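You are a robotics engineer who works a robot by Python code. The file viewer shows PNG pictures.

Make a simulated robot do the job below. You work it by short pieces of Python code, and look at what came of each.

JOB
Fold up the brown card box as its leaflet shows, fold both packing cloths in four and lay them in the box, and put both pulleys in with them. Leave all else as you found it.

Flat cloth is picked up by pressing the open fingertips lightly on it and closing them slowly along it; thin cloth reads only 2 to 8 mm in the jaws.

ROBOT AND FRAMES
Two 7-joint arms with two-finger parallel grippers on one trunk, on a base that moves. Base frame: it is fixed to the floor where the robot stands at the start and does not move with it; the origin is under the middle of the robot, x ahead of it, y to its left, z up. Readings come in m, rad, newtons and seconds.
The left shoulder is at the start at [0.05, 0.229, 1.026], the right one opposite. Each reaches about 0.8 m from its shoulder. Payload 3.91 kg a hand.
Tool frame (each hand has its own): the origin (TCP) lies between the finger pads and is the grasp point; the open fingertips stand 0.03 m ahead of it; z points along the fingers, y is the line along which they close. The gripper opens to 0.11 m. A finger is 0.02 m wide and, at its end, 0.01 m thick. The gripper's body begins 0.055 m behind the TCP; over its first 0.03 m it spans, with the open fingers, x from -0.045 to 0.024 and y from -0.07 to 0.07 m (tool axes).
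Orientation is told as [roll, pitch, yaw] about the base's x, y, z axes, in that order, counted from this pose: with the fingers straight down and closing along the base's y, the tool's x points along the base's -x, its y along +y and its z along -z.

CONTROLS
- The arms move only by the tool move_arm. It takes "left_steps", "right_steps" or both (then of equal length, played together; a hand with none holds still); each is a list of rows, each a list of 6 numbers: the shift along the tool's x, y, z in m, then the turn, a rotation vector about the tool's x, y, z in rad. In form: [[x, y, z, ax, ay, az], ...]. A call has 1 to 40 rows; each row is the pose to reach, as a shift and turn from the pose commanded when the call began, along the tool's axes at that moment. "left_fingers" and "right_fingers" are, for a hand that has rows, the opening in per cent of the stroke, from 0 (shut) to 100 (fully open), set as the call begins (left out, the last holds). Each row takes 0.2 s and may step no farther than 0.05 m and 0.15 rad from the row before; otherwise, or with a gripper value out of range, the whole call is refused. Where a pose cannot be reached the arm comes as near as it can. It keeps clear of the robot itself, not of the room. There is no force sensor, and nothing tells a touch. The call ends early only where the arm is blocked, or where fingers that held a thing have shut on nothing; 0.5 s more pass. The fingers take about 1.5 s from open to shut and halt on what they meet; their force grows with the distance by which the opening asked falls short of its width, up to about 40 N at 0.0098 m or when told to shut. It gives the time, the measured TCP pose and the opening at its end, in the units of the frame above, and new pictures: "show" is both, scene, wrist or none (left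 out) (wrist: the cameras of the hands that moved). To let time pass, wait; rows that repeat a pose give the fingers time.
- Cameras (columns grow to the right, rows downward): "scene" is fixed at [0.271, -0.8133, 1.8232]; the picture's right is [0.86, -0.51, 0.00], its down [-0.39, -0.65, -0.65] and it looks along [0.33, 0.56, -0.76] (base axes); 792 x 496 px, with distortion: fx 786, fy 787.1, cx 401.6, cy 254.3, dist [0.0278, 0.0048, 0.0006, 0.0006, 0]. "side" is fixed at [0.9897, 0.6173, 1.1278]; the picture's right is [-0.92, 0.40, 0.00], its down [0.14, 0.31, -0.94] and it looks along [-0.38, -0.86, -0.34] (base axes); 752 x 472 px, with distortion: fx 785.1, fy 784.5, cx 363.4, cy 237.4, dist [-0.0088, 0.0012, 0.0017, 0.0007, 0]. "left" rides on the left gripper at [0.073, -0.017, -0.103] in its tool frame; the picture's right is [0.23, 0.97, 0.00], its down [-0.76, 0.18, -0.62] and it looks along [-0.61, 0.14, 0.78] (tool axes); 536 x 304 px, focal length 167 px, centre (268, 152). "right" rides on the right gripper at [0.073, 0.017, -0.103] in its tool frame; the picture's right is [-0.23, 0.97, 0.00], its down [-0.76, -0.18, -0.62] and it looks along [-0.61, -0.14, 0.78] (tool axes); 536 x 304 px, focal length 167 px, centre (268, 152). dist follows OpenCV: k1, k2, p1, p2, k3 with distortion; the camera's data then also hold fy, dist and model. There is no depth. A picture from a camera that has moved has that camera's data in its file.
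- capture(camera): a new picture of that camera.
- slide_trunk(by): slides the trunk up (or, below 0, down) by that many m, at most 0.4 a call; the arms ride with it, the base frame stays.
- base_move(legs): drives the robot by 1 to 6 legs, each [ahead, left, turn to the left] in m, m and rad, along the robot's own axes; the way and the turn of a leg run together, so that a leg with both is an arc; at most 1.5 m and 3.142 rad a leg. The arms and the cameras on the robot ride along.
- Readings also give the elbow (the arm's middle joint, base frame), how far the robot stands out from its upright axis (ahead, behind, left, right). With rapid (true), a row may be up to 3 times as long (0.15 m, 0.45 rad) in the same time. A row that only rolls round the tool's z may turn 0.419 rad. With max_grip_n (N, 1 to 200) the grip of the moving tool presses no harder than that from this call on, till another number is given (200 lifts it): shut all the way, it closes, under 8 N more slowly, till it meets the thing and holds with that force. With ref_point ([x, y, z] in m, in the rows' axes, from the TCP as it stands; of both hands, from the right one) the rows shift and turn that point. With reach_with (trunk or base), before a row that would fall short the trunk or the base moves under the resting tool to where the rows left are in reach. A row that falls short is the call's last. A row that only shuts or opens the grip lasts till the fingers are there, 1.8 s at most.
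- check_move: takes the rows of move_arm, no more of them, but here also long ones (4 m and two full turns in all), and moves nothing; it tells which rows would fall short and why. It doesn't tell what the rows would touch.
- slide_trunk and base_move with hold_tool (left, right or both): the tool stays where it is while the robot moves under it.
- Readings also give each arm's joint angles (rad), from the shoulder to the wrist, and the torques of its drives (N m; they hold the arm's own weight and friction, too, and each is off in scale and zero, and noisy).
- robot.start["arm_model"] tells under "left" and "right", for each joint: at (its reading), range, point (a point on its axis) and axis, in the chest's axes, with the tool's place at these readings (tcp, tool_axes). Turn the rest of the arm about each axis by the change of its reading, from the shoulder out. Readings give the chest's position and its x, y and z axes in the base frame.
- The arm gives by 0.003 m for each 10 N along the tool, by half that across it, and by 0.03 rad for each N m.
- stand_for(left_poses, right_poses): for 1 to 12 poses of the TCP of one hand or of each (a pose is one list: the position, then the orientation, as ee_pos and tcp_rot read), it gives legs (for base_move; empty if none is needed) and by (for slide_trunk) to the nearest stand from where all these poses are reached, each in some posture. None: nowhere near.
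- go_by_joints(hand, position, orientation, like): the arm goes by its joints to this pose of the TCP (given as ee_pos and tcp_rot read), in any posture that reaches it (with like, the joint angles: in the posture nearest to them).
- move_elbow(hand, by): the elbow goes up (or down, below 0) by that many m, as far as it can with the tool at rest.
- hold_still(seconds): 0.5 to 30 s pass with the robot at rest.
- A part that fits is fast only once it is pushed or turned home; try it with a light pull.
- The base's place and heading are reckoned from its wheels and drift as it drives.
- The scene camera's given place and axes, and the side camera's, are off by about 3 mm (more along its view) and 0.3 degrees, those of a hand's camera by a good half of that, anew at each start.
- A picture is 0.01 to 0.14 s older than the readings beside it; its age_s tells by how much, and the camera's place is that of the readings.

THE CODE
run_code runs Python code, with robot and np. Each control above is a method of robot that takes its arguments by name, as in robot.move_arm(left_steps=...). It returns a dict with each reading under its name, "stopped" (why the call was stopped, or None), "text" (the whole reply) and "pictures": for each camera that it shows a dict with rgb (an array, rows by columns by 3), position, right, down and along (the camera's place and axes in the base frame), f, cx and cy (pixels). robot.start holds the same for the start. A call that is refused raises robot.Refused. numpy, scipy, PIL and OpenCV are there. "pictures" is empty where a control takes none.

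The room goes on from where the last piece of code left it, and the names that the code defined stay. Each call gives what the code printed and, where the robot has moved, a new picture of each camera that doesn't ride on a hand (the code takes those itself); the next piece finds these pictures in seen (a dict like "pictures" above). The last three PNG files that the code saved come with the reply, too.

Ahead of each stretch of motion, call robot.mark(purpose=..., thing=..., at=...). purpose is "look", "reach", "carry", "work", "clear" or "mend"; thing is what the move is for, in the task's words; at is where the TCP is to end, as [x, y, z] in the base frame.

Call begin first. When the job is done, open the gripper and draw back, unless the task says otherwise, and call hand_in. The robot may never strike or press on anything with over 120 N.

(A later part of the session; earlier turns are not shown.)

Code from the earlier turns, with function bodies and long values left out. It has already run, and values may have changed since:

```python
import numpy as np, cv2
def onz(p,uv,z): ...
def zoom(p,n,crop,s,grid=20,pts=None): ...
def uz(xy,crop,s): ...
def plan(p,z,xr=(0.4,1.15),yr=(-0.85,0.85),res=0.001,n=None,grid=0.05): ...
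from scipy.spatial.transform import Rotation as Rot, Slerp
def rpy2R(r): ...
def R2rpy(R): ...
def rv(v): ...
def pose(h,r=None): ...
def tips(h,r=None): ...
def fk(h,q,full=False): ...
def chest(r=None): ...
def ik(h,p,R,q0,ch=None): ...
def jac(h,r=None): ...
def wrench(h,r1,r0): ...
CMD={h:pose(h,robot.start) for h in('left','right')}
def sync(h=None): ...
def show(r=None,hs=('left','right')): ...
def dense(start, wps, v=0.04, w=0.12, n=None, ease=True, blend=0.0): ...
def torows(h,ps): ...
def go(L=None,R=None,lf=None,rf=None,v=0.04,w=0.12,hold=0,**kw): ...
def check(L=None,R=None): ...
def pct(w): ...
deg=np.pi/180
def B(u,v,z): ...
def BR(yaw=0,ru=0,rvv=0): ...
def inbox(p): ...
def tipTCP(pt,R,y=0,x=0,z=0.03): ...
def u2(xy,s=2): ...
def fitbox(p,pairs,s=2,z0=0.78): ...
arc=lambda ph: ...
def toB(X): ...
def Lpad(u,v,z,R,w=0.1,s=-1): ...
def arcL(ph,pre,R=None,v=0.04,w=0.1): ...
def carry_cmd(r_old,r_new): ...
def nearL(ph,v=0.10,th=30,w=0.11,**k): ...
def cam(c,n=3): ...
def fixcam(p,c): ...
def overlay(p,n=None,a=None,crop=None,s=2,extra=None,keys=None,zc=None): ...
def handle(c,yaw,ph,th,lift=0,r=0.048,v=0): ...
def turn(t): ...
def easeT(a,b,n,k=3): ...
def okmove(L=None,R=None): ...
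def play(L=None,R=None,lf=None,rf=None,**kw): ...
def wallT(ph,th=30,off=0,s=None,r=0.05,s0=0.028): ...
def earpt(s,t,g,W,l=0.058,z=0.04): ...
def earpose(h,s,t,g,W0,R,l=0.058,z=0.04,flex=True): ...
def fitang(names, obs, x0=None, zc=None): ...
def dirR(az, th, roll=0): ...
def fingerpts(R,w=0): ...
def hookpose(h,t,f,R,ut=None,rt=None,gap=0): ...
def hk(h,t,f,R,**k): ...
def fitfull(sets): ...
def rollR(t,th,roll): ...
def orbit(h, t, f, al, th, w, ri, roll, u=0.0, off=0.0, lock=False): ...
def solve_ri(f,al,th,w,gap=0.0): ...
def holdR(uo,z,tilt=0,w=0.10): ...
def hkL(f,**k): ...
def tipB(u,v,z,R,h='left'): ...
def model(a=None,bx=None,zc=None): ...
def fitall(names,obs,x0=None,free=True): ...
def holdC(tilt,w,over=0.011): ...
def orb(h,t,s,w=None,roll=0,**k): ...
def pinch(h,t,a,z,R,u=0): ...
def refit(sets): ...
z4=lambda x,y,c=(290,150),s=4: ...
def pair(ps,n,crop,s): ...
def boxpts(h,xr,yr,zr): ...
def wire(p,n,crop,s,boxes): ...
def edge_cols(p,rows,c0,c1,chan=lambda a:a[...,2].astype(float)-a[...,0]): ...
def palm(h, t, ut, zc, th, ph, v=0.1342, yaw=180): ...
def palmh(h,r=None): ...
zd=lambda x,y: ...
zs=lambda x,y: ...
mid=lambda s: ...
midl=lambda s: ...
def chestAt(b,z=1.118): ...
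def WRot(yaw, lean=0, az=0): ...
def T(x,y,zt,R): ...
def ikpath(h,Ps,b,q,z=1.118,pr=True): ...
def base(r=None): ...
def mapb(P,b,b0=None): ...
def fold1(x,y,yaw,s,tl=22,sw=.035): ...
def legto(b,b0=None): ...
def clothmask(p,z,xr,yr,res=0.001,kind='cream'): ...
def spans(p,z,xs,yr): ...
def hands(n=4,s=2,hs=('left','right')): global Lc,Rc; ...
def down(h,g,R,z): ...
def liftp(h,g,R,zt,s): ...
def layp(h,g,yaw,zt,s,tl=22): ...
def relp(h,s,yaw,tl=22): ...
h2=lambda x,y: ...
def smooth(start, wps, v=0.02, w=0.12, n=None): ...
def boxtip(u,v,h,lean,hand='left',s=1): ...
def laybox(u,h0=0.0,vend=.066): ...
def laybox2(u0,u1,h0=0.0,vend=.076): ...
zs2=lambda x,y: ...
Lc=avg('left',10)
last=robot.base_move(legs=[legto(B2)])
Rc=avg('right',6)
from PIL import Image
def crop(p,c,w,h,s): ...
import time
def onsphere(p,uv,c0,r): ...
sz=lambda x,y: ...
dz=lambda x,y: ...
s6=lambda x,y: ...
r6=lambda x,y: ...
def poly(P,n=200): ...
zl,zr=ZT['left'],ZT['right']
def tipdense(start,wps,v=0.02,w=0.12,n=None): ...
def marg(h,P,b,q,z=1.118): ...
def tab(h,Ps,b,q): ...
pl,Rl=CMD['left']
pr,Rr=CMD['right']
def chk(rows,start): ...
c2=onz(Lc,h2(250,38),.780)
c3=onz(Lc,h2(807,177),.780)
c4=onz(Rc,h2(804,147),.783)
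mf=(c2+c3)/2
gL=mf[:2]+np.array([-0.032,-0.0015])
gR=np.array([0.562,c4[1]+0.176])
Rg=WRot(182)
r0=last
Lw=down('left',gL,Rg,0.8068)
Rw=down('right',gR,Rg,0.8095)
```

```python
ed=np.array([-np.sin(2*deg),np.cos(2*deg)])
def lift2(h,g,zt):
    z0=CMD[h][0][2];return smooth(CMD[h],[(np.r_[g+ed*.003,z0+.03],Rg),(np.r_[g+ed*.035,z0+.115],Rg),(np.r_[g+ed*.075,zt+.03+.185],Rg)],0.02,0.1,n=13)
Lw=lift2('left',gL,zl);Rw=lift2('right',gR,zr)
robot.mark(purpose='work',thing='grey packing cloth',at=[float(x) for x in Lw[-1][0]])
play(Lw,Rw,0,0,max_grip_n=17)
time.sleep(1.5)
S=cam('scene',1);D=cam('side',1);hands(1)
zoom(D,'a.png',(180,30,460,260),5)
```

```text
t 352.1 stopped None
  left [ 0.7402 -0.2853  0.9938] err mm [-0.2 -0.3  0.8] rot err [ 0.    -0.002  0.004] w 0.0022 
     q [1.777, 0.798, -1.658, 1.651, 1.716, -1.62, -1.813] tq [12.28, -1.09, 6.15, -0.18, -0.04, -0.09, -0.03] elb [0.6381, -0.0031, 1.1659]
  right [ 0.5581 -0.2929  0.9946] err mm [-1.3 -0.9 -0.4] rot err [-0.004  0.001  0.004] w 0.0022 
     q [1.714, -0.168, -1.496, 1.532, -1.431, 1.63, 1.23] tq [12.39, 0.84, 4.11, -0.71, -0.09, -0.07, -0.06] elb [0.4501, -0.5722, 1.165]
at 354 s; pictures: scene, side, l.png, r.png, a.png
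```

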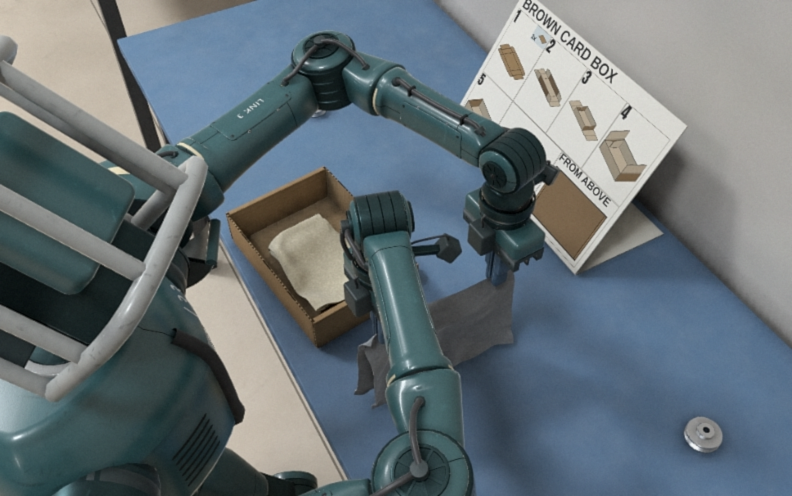

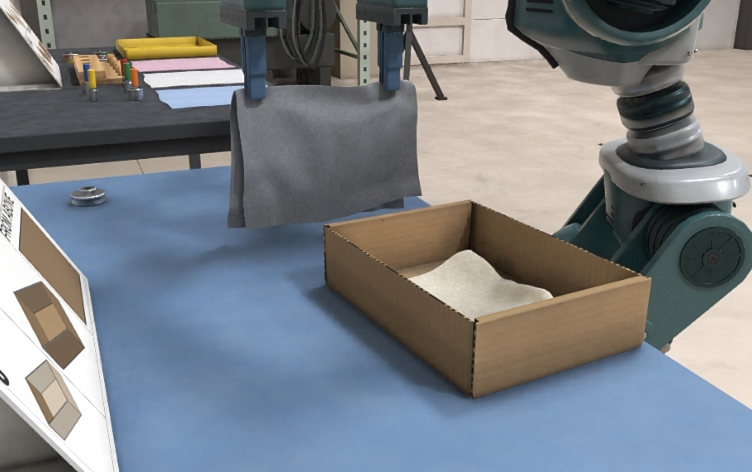

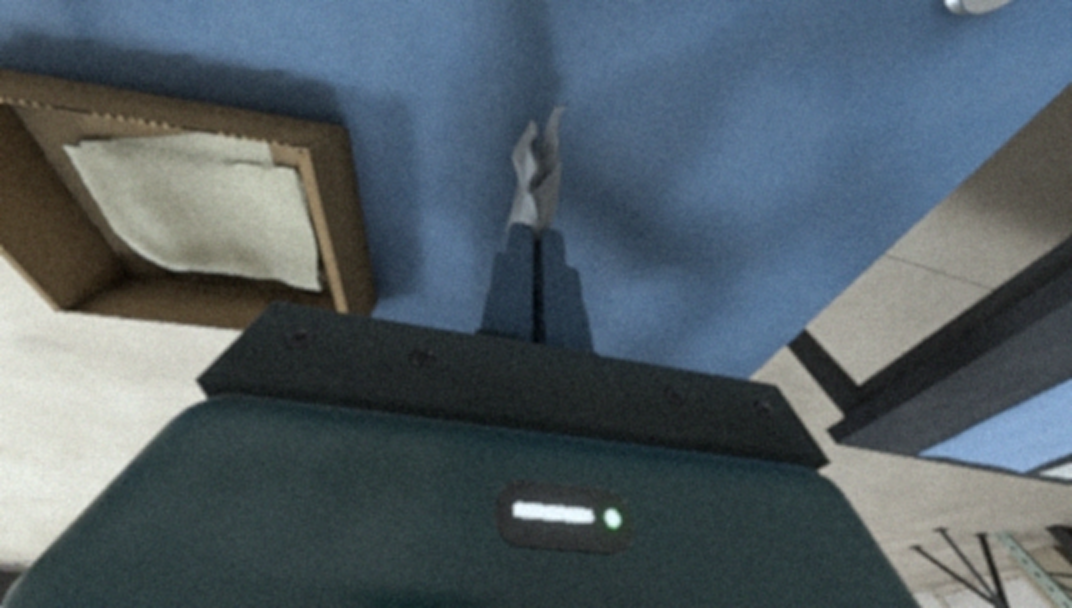

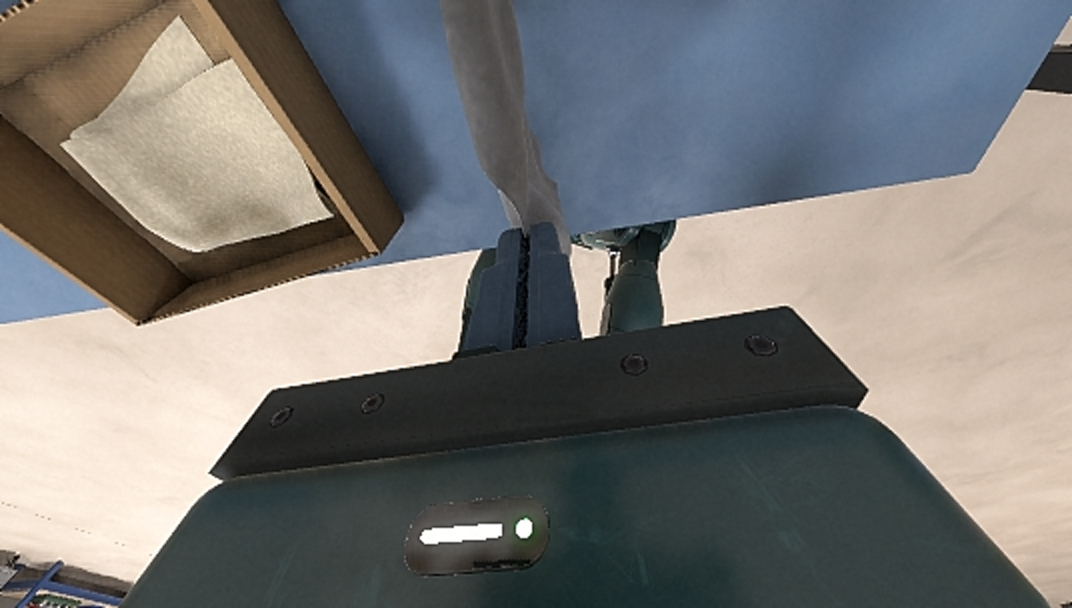

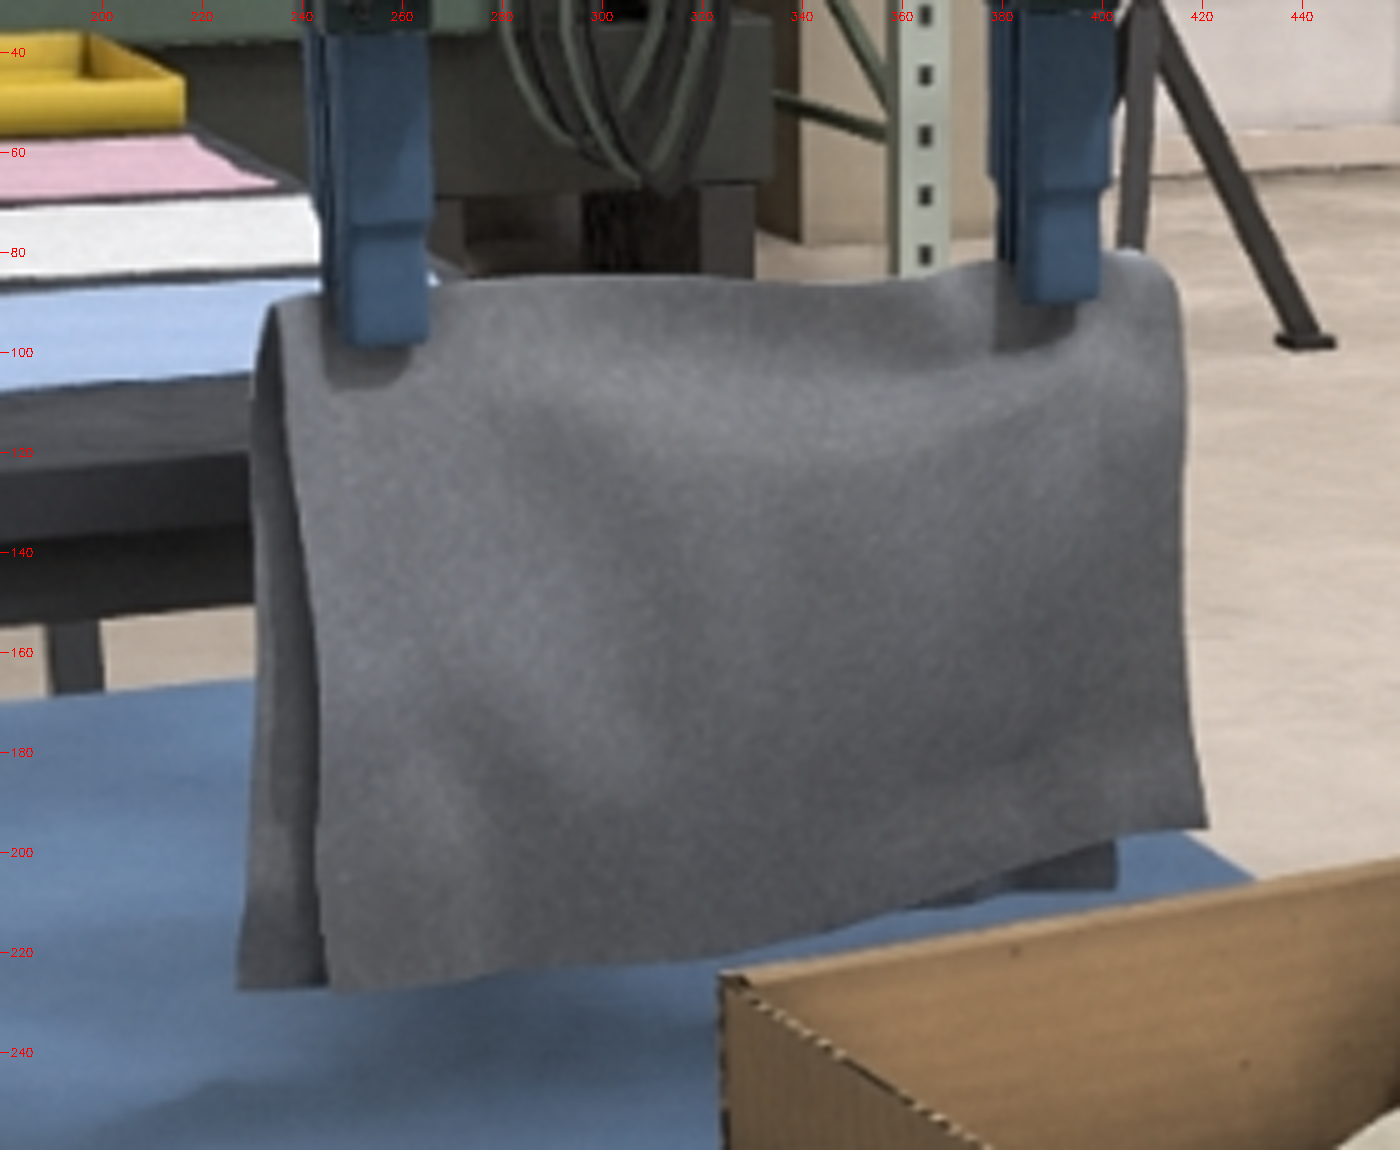

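```python
def lay2(h,zt,tl):
    g=CMD[h][0][:2];S_=[(.015,.160,.15),(.05,.122,.45),(.10,.070,.75),(.148,.028,.95),(.175,.013,1)]
    return tipdense(CMD[h],[T(*(g-ed*a),zt+b,WRot(182,t*tl,272)) for a,b,t in S_],0.016,0.1,n=17)
for tl in(18,15,12,9):
    Lw=lay2('left',zl,tl);Rw=lay2('right',zr,tl);p,R=Lw[-1]
    o=okmove(Lw+[(p+[0,-.012,.009],R),(p+[0,-.02,.025],R)],Rw+[Rw[-1]]*2);print(tl,o)
    if o[0]: break
```

```text
18 (False, 'left hand would fall short: row 19 (row 19: the arm is stretched; short by 0.013 m and 0.0 rad; no clear posture reaches the last pose from here; it does with the base 0.1 m ahead and 0.0 to the left; it does with the tool turned by [-0.349, -0.367, -0.122] rad about the base axes; with reach_with the robot looks for a place from which the rows are in reach)')
15 (True, 'every row is in reach')
at 354 s; pictures: scene, side
```

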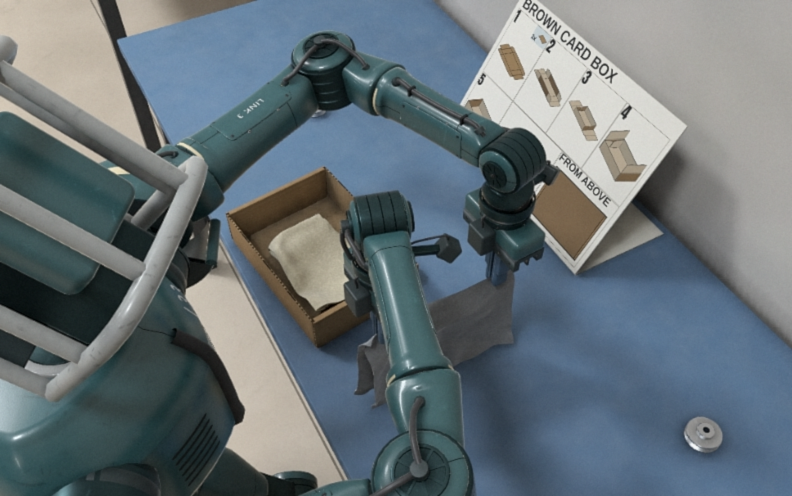

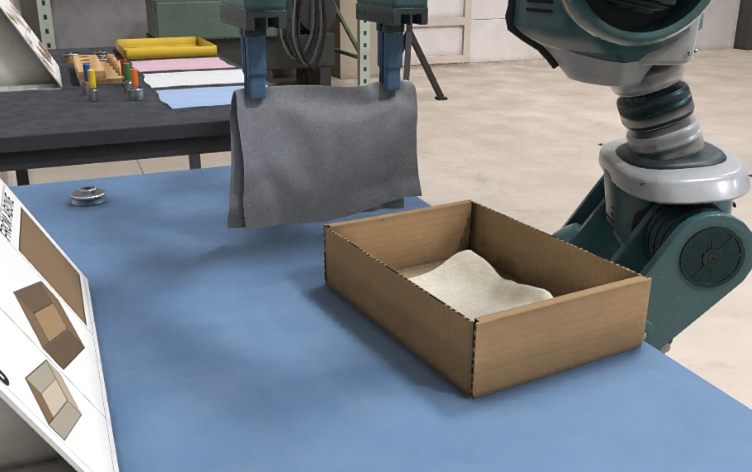

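```python
Lw=lay2('left',zl,14);Rw=lay2('right',zr,14)
robot.mark(purpose='work',thing='grey packing cloth',at=[float(x) for x in Lw[-1][0]])
play(Lw,Rw)
from scipy.spatial import cKDTree
def handpts(h,P_):
    g=lambda xs,ys,zs:np.stack(np.meshgrid(xs,ys,zs),-1).reshape(-1,3)
    l=np.linspace;s=-1 if h=='left' else 1
    pts=[g(l(-.03,.03,4),l(-.07,.07,10),l(-.115,-.055,4)),g(l(-.048,-.03,2),l(-.025,.025,4),l(-.11,-.06,4)),g(l(.053,.1,4),s*.017+l(-.022,.022,4),l(-.135,-.09,4))]
    a=l(0,2*np.pi,20);pts.append(np.array([[.052*np.cos(t),.052*np.sin(t),z] for t in a for z in l(-.31,-.115,12)]))
    return np.vstack(pts)@P_[1].T+P_[0]
def gap(Lw,Rw): return [round(float(cKDTree(handpts('left',a)).query(handpts('right',b))[0].min()),3) for a,b in zip(Lw,Rw)]
pl,Rl=CMD['left'];pr,Rr=CMD['right']
Lw=[(pl,Rl)]*2+smooth((pl,Rl),[(pl+[0,-.011,.008],Rl),(pl+[0,-.016,.035],Rl),(np.array([0.752,-0.41,0.905]),WRot(200,4,272)),(np.array([0.725,-0.32,0.915]),WRot(240)),(np.array([0.66,-0.315,0.91]),WRot(272))],0.025,0.125,n=18)
Rw=[(pr,Rr)]*2+smooth((pr,Rr),[(pr+[0,-.011,.008],Rr),(pr+[0,-.016,.035],Rr),(np.array([0.56,-0.50,0.89]),WRot(160,8,272)),(np.array([0.60,-0.49,0.912]),WRot(118,3,272)),(np.array([0.66,-0.455,0.91]),WRot(92))],0.025,0.125,n=18)
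print(gap(Lw,Rw),chk(Lw,CMD['left']),chk(Rw,CMD['right']),okmove(Lw,Rw))
hands(1)
```

```text
t 358.0 stopped None
  left [ 0.7468 -0.4665  0.8208] err mm [0.  0.7 0.7] rot err [-0.005 -0.     0.002] w 0.0022 
     q [1.429, -0.049, -1.782, 0.635, 1.559, -1.557, -1.962] tq [15.49, 0.42, 3.11, -0.08, -0.1, -0.2, -0.01] elb [0.606, -0.2561, 1.0742]
  right [ 0.5645 -0.4757  0.8217] err mm [-1.2 -1.5 -0.4] rot err [-0.006  0.005  0.004] w 0.0022 
     q [1.346, 0.431, -1.656, 1.696, -1.621, 1.253, 0.771] tq [14.64, -0.94, 4.12, 1.76, 0.09, -0.12, -0.02] elb [0.3571, -0.7299, 1.055]
[0.03, 0.03, 0.03, 0.03, 0.031, 0.04, 0.06, 0.089, 0.094, 0.096, 0.099, 0.105, 0.101, 0.095, 0.085, 0.072, 0.063, 0.05, 0.041, 0.038] (np.float64(0.024462169052724456), np.float64(0.12241842247824469)) (np.float64(0.020875895784880482), np.float64(0.11367849526481098)) (True, 'every row is in reach')
at 358 s; pictures: scene, side, l.png, r.png
```

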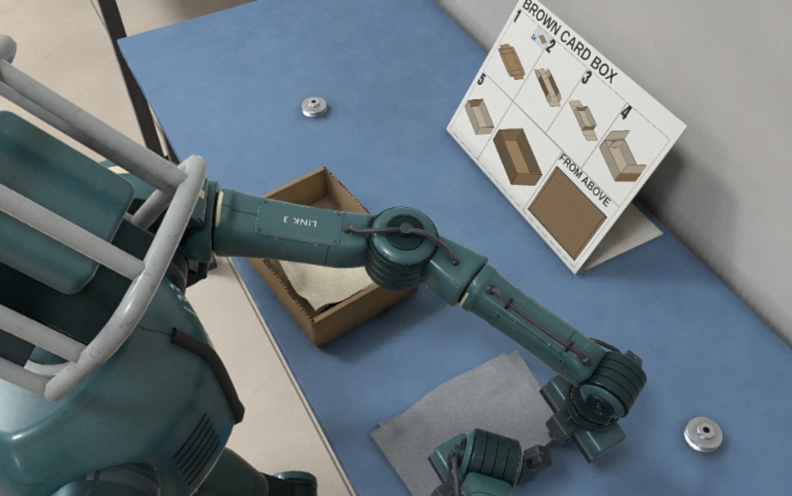

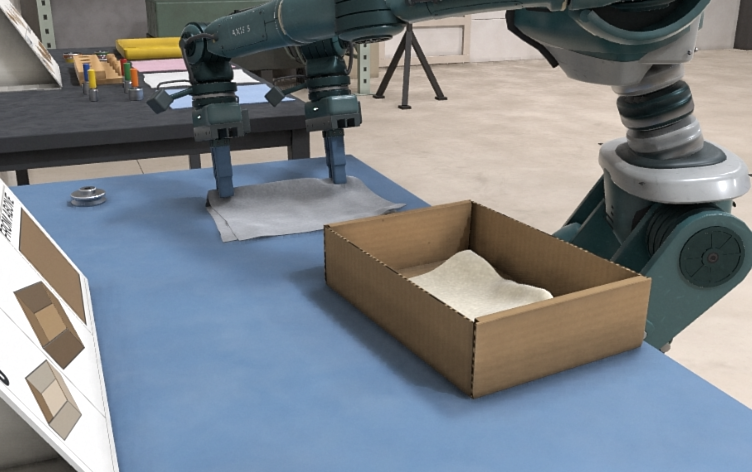

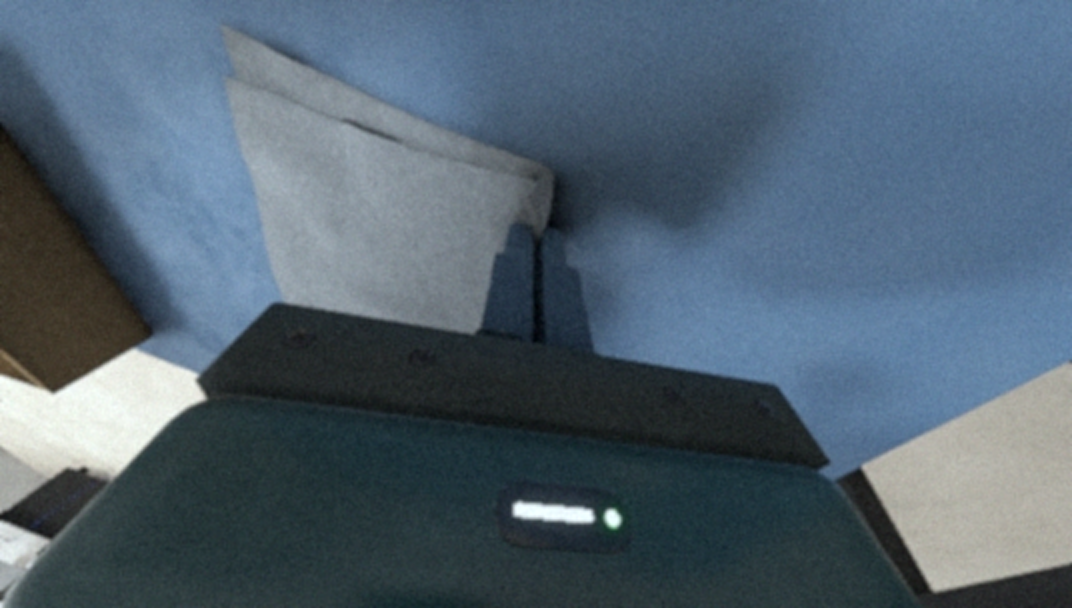

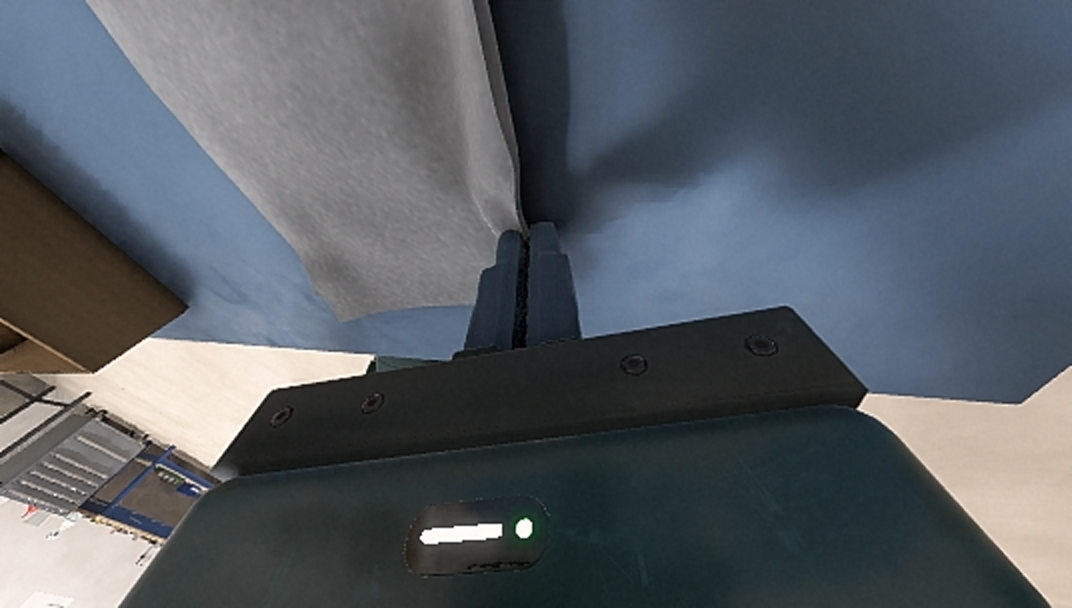

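```python
robot.mark(purpose='reach',thing='grey packing cloth',at=[0.66,-0.32,0.81])
play(Lw,Rw,pct(0.028),pct(0.028))
S=cam('scene',3);hands(3)
Image.fromarray(np.hstack([plan(p,z,(0.48,0.83),(-0.55,-0.24),0.0006) for p,z in((Lc,.781),(Rc,.784))])).save('a.png')
```

```text
t 363.1 stopped None
  left [ 0.6601 -0.3154  0.9104] err mm [ 0.1 -0.4  0.4] rot err [ 0.002 -0.007  0.002] w 0.0285 
     q [1.662, 0.752, -1.754, 1.911, 1.587, -1.436, 0.058] tq [10.98, 0.48, 6.08, 0.65, 0.0, 0.03, -0.02] elb [0.6449, -0.0178, 1.141]
  right [ 0.6589 -0.4559  0.9089] err mm [-1.1 -0.9 -1.1] rot err [-0.002  0.004  0.   ] w 0.0285 
     q [1.566, 0.082, -1.641, 1.278, -1.553, 1.504, 2.292] tq [16.41, -0.46, 3.77, -0.01, -0.09, 0.11, 0.01] elb [0.4281, -0.646, 1.12]
at 363 s; pictures: scene, side, l.png, r.png, a.png
```

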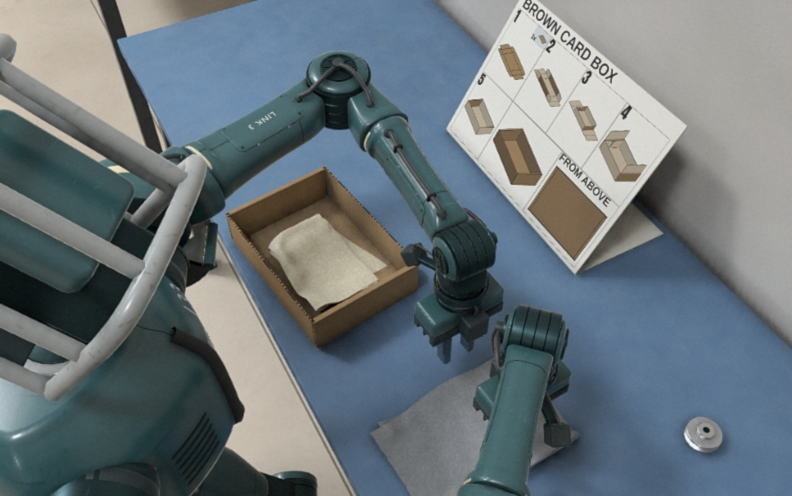

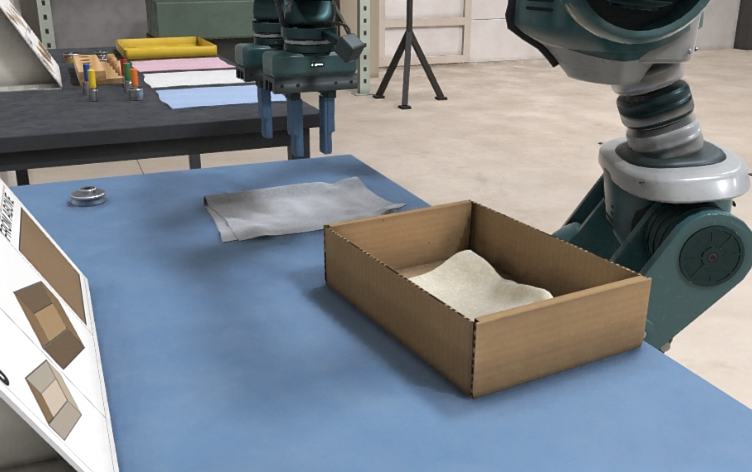

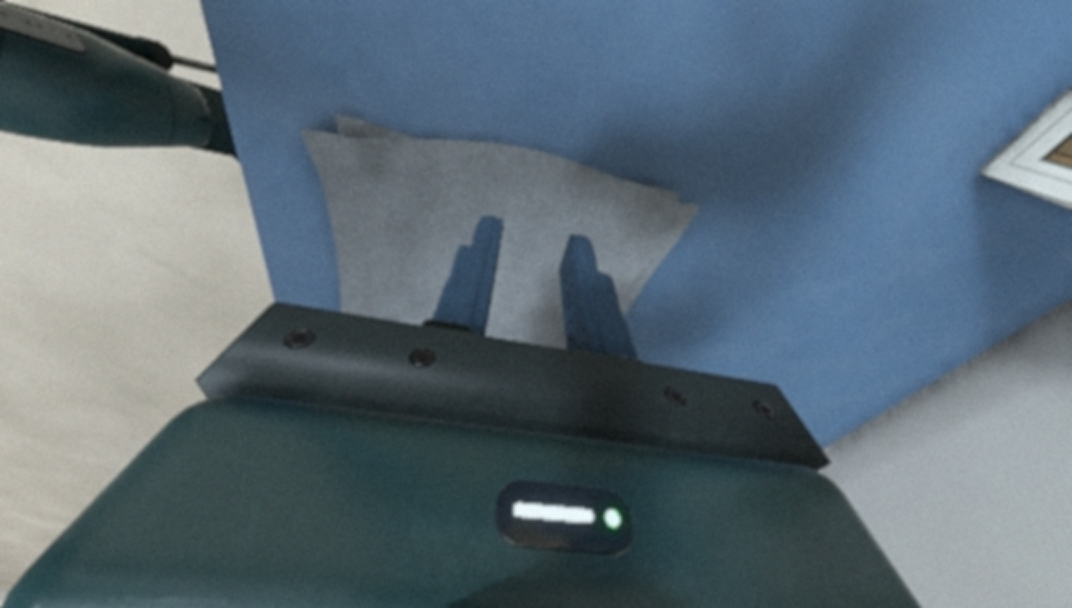

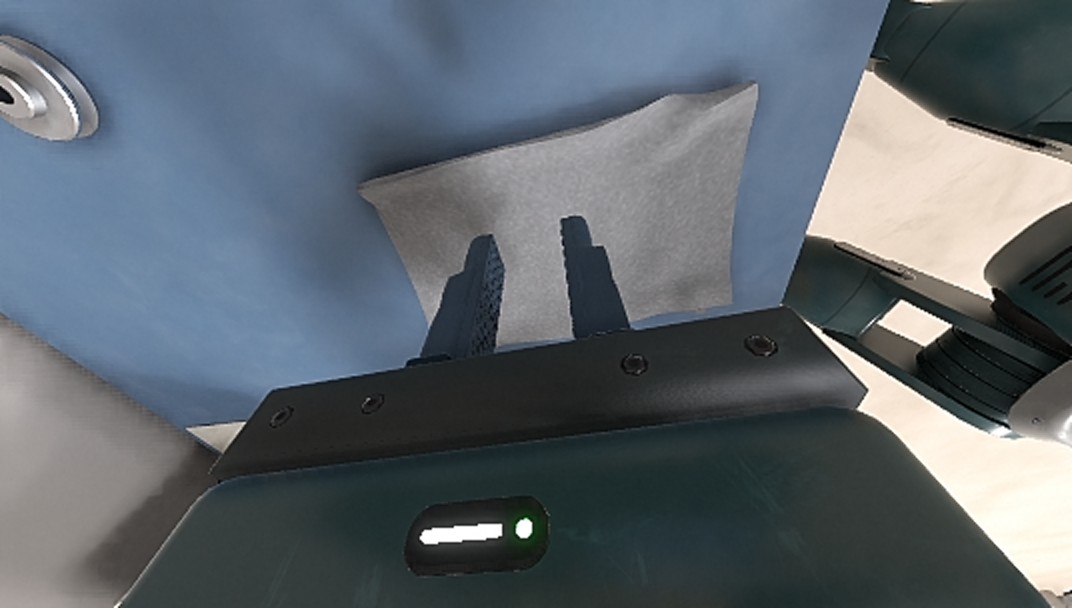

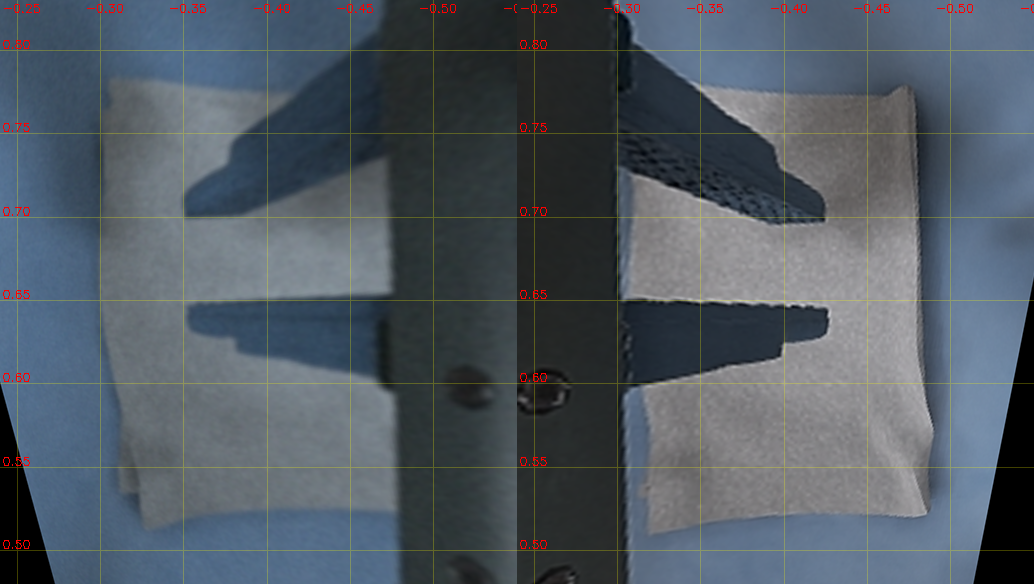

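```python
gL=np.array([0.648,-0.328]);gR=np.array([0.652,-0.453]);r0=last
Lw=down('left',gL,WRot(271.5),0.8072);Rw=down('right',gR,WRot(91.5),0.8102)
print(gap(Lw,Rw))
play(Lw,Rw,pct(0.054),pct(0.054))
print(wrench('left',last,r0)[0],wrench('right',last,r0)[0])
```

```text
[0.035, 0.03, 0.026, 0.023, 0.023, 0.023, 0.023]
t 364.7 stopped None
  left [ 0.6479 -0.3282  0.8102] err mm [-0.1 -0.2  3. ] rot err [-0.004 -0.002  0.002] w 0.0544 
     q [1.471, 0.672, -1.848, 1.838, 1.398, -1.264, 0.101] tq [9.03, 0.26, 3.97, 0.9, -0.09, 0.24, -0.08] elb [0.6489, -0.0418, 1.0928]
  right [ 0.6509 -0.4545  0.8124] err mm [-1.1 -1.5  2.2] rot err [-0.     0.002 -0.002] w 0.0544 
     q [1.407, 0.066, -1.74, 1.239, -1.669, 1.351, 2.302] tq [13.19, -1.1, 2.92, 0.02, -0.04, -0.12, 0.01] elb [0.4259, -0.6398, 1.0701]
[-0.8  0.  -5.4] [ 1.2  2.1 -6.8]
at 365 s; pictures: scene, side
```

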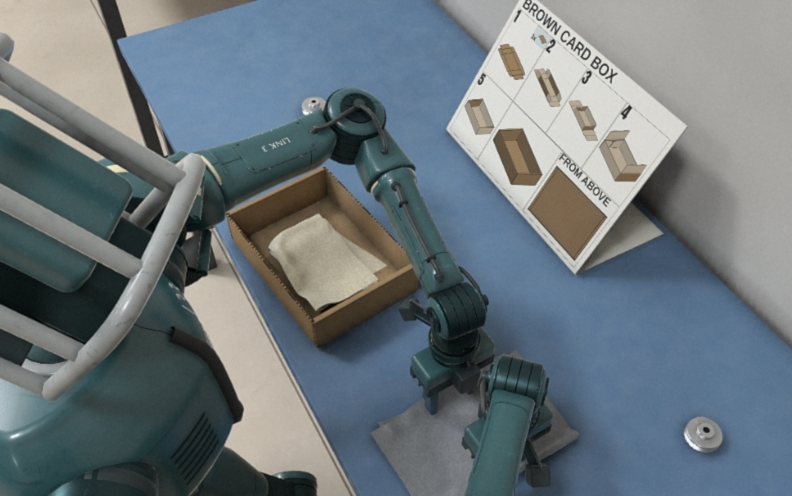

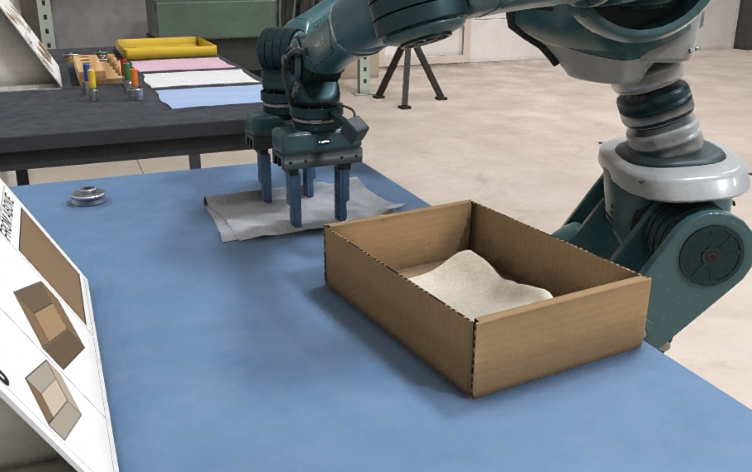

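```python
robot.mark(purpose='work',thing='grey packing cloth',at=[0.648,-0.328,0.807])
play([CMD['left']]*12,[CMD['right']]*12,0,0,max_grip_n=7.5)
hands(4);D=cam('side',6)
zoom(D,'a.png',(195,150,415,260),6)
```

```text
t 370.3 stopped None
  left [ 0.6482 -0.3287  0.8099] err mm [ 0.2 -0.7  2.7] rot err [-0.004 -0.004  0.005] w 0.0137 
     q [1.47, 0.67, -1.845, 1.836, 1.396, -1.265, 0.105] tq [9.29, 0.22, 3.85, 0.57, -0.03, 0.2, -0.03] elb [0.6489, -0.0418, 1.092]
  right [ 0.6507 -0.4534  0.8123] err mm [-1.3 -0.4  2.1] rot err [-0.005  0.002 -0.004] w 0.0133 
     q [1.408, 0.063, -1.742, 1.239, -1.672, 1.354, 2.309] tq [13.17, -0.78, 2.72, 0.41, -0.09, -0.19, -0.03] elb [0.4259, -0.6398, 1.0701]
at 370 s; pictures: scene, side, l.png, r.png, a.png
```

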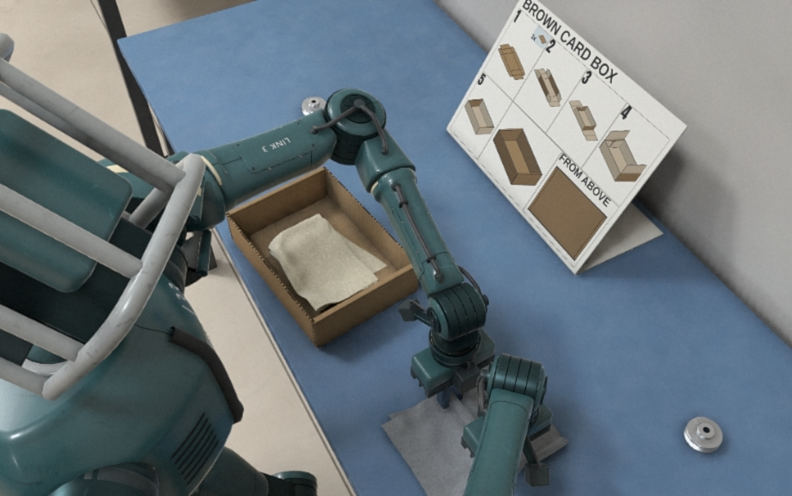

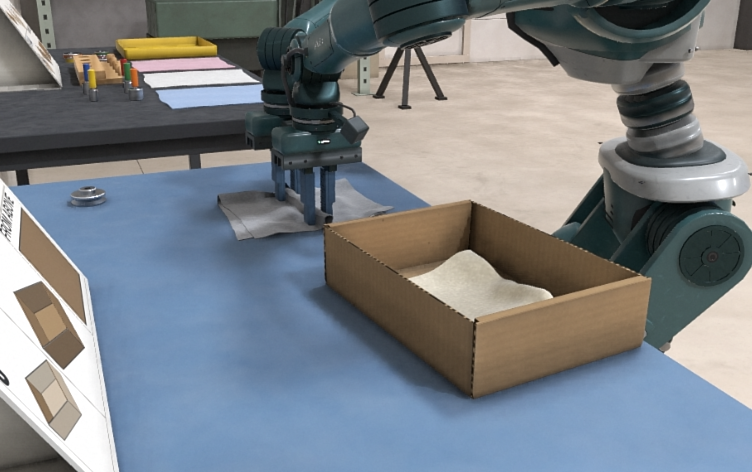

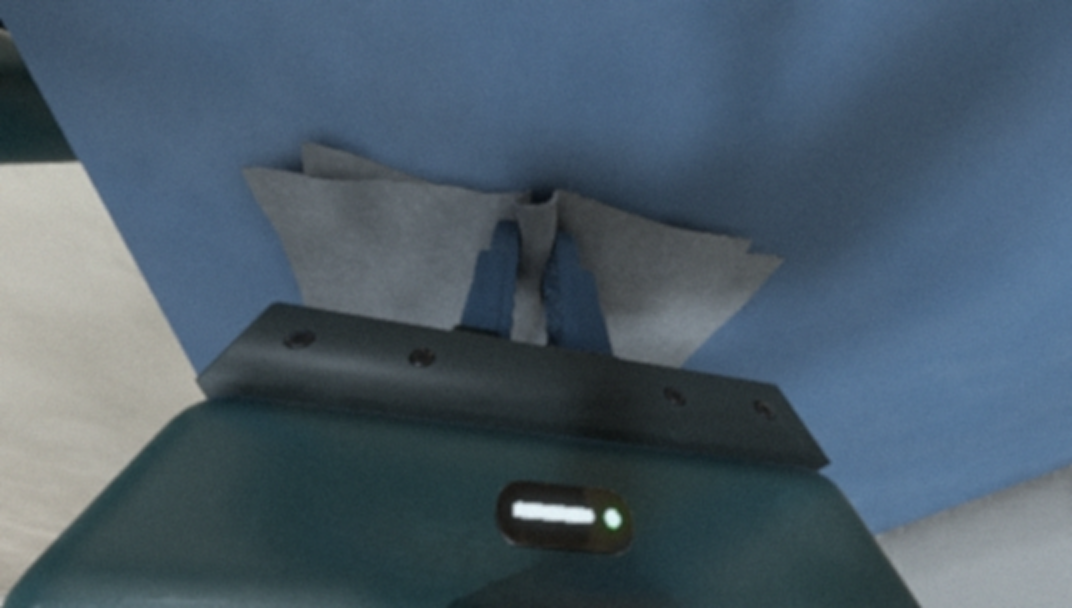

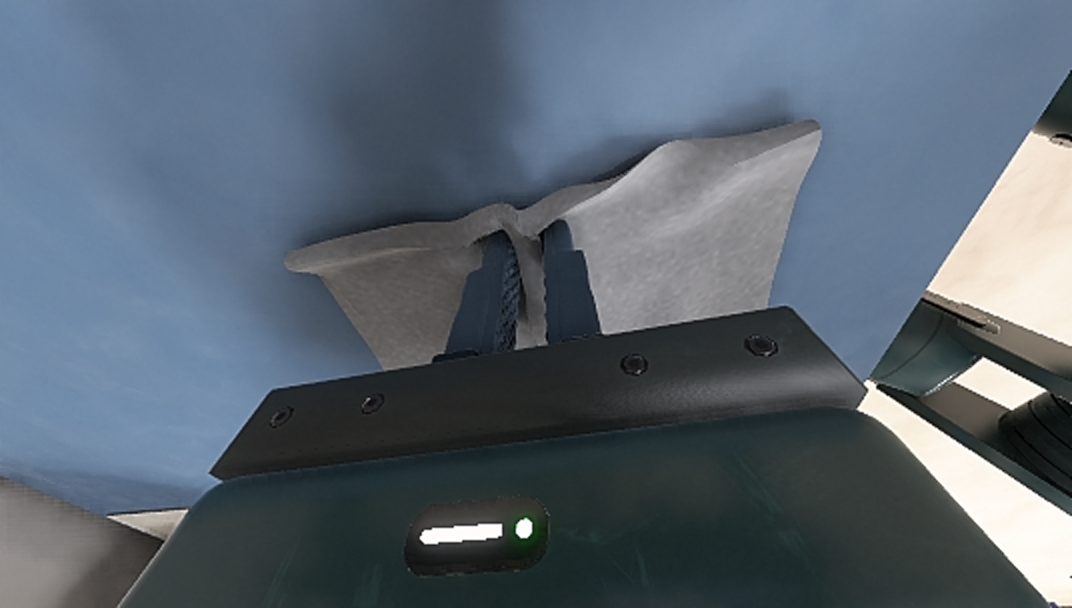

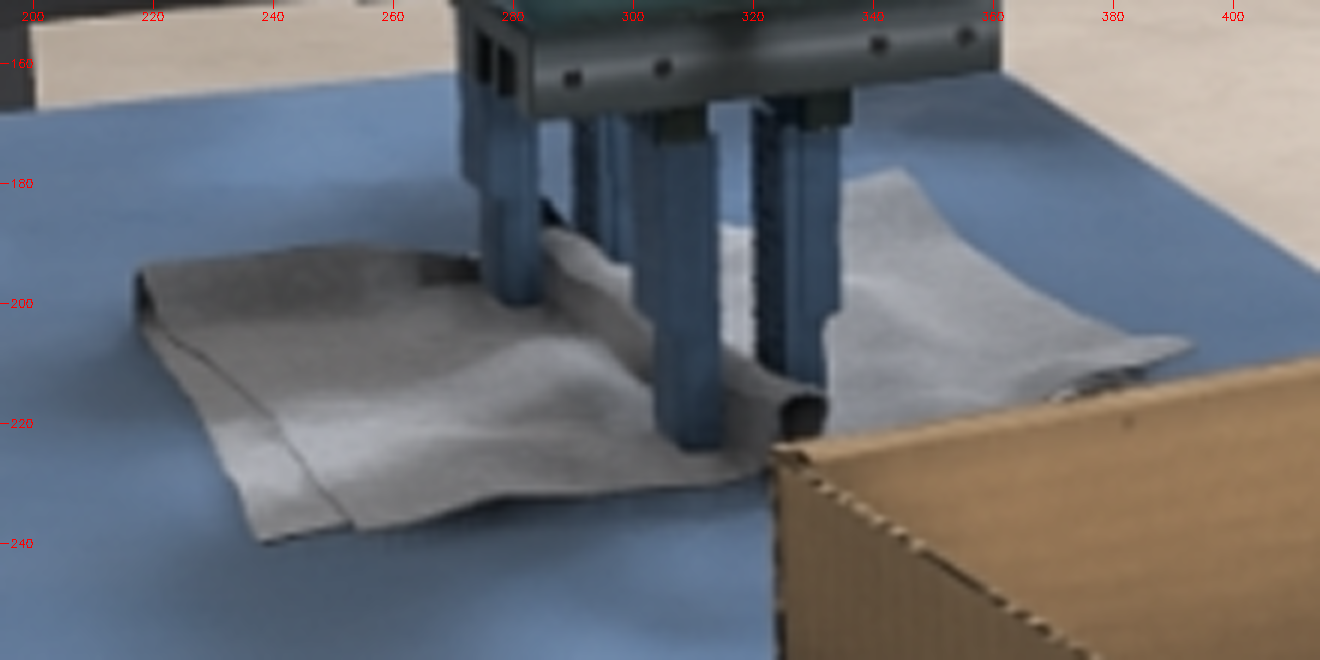

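```python
play([CMD['left']]*3,[CMD['right']]*3,0,0,max_grip_n=25)
hands(4);D=cam('side',6)
zoom(D,'a.png',(195,150,415,260),6)
```

```text
t 371.2 stopped None
  left [ 0.6485 -0.3285  0.8099] err mm [ 0.5 -0.5  2.7] rot err [-0.004  0.002  0.005] w 0.0122 
     q [1.47, 0.67, -1.845, 1.833, 1.403, -1.265, 0.099] tq [9.13, 0.56, 3.7, 0.46, -0.14, -0.21, -0.02] elb [0.6489, -0.0418, 1.092]
  right [ 0.6504 -0.4534  0.8123] err mm [-1.6 -0.4  2.1] rot err [-0.004 -0.003 -0.002] w 0.0118 
     q [1.408, 0.066, -1.742, 1.246, -1.674, 1.349, 2.311] tq [12.9, -0.3, 2.78, 0.62, -0.08, -0.33, 0.01] elb [0.4259, -0.6411, 1.07]
at 371 s; pictures: scene, side, l.png, r.png, a.png
```

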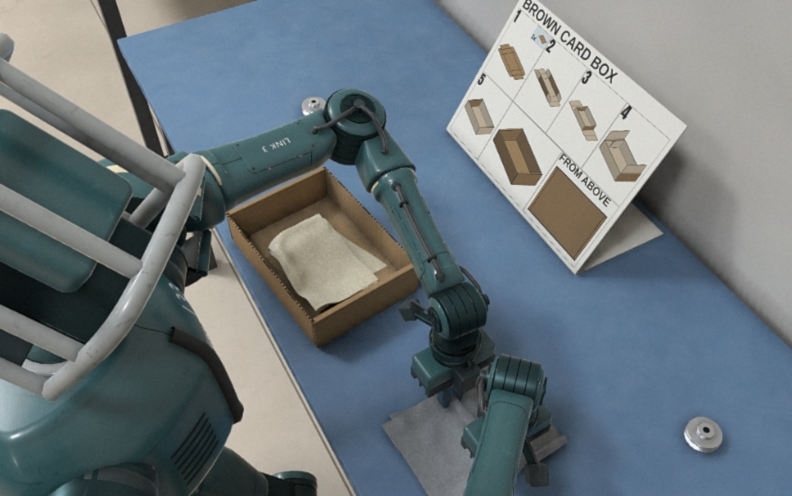

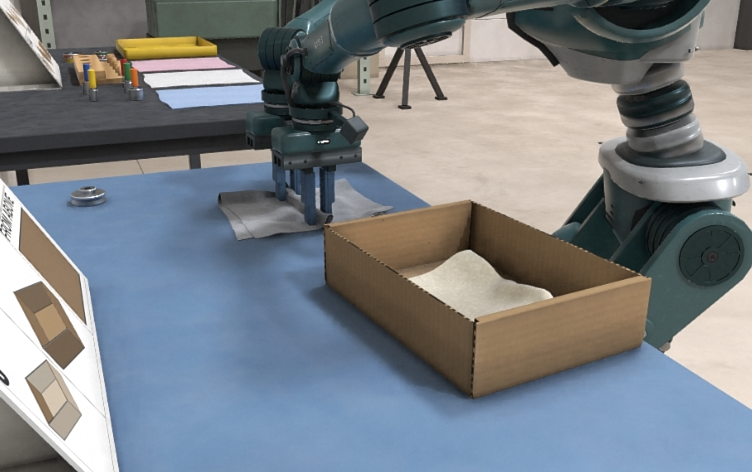

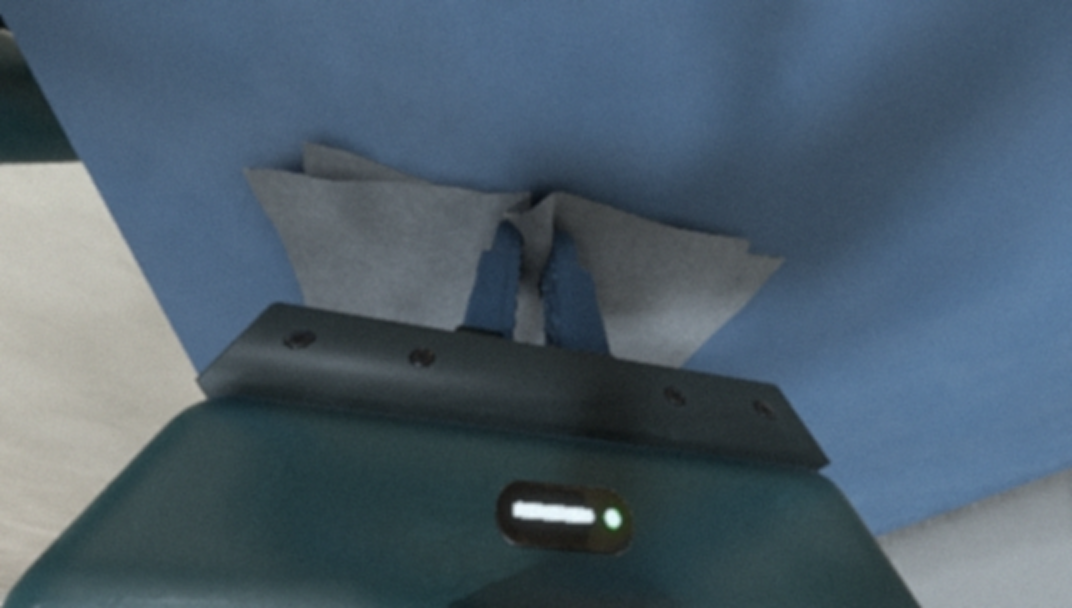

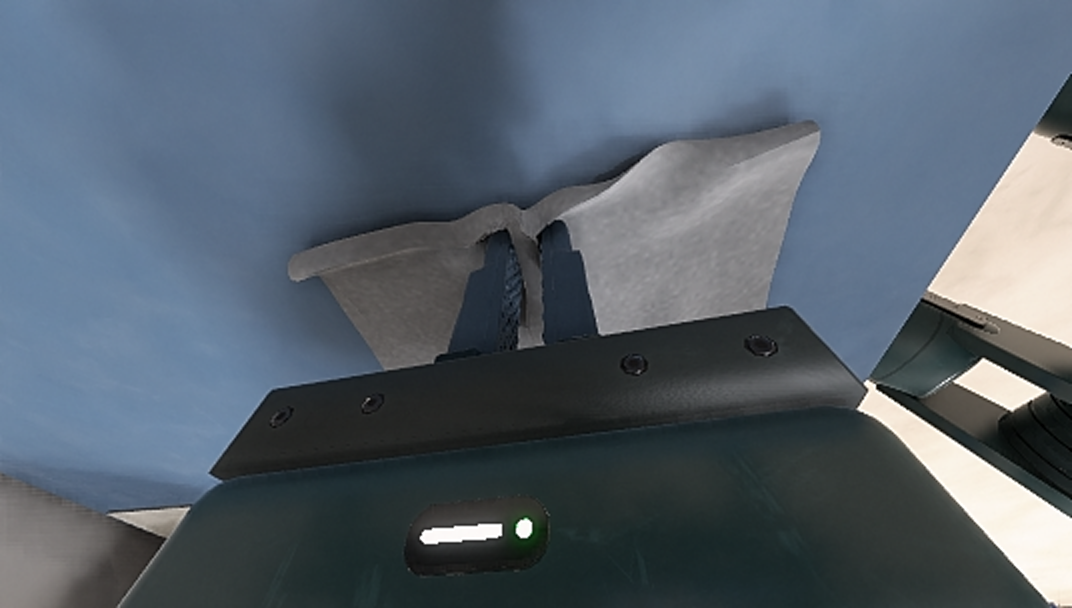

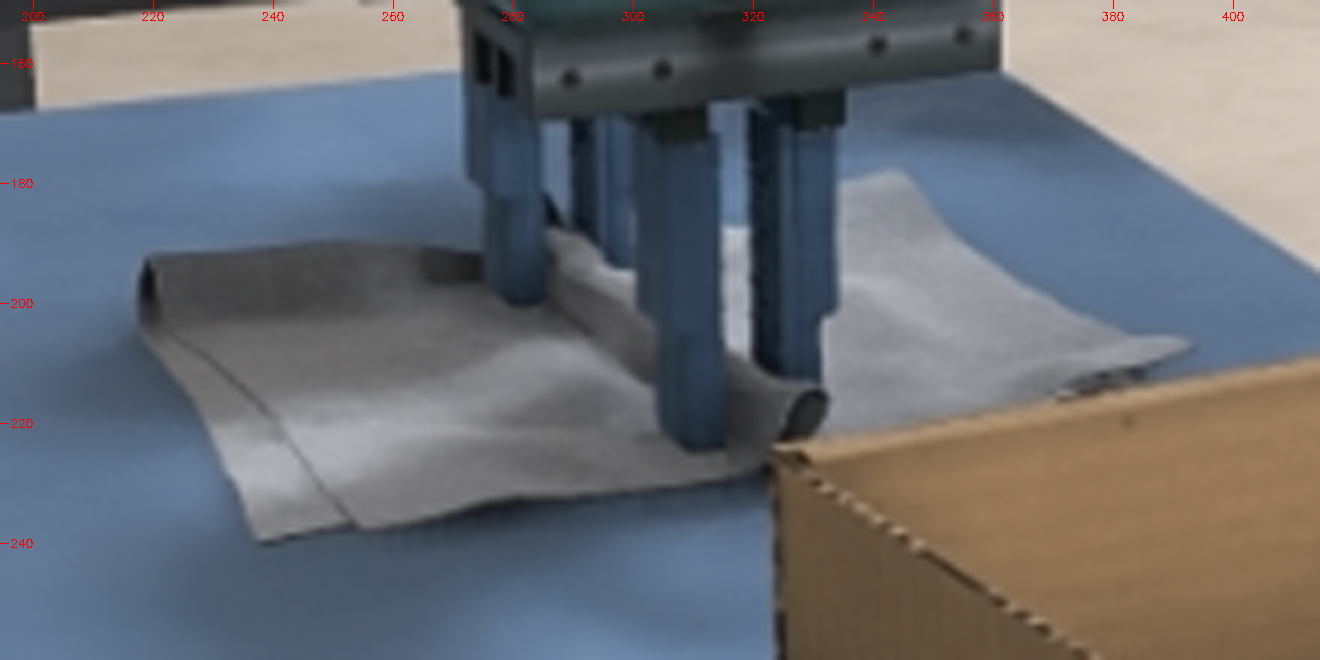

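```python
play([CMD['left']]*4,[CMD['right']]*4,0,0,max_grip_n=200)
hands(4);D=cam('side',6)
zoom(D,'a.png',(195,150,415,260),6);zoom(Lc,'b.png',(220,70,320,150),10)
```

```text
t 372.0 stopped None
  left [ 0.6482 -0.3288  0.8099] err mm [ 0.2 -0.8  2.7] rot err [ 0.    -0.003  0.002] w 0.0107 
     q [1.47, 0.668, -1.845, 1.834, 1.398, -1.269, 0.101] tq [9.1, 1.27, 3.65, 0.96, -0.19, -0.12, -0.02] elb [0.6487, -0.043, 1.092]
  right [ 0.6508 -0.4533  0.8123] err mm [-1.2 -0.3  2.1] rot err [-0.003  0.002 -0.002] w 0.0104 
     q [1.407, 0.063, -1.74, 1.239, -1.67, 1.354, 2.307] tq [13.29, -1.11, 2.48, 0.61, -0.07, -0.16, -0.03] elb [0.426, -0.6399, 1.07]
at 372 s; pictures: scene, side, r.png, a.png, b.png
```

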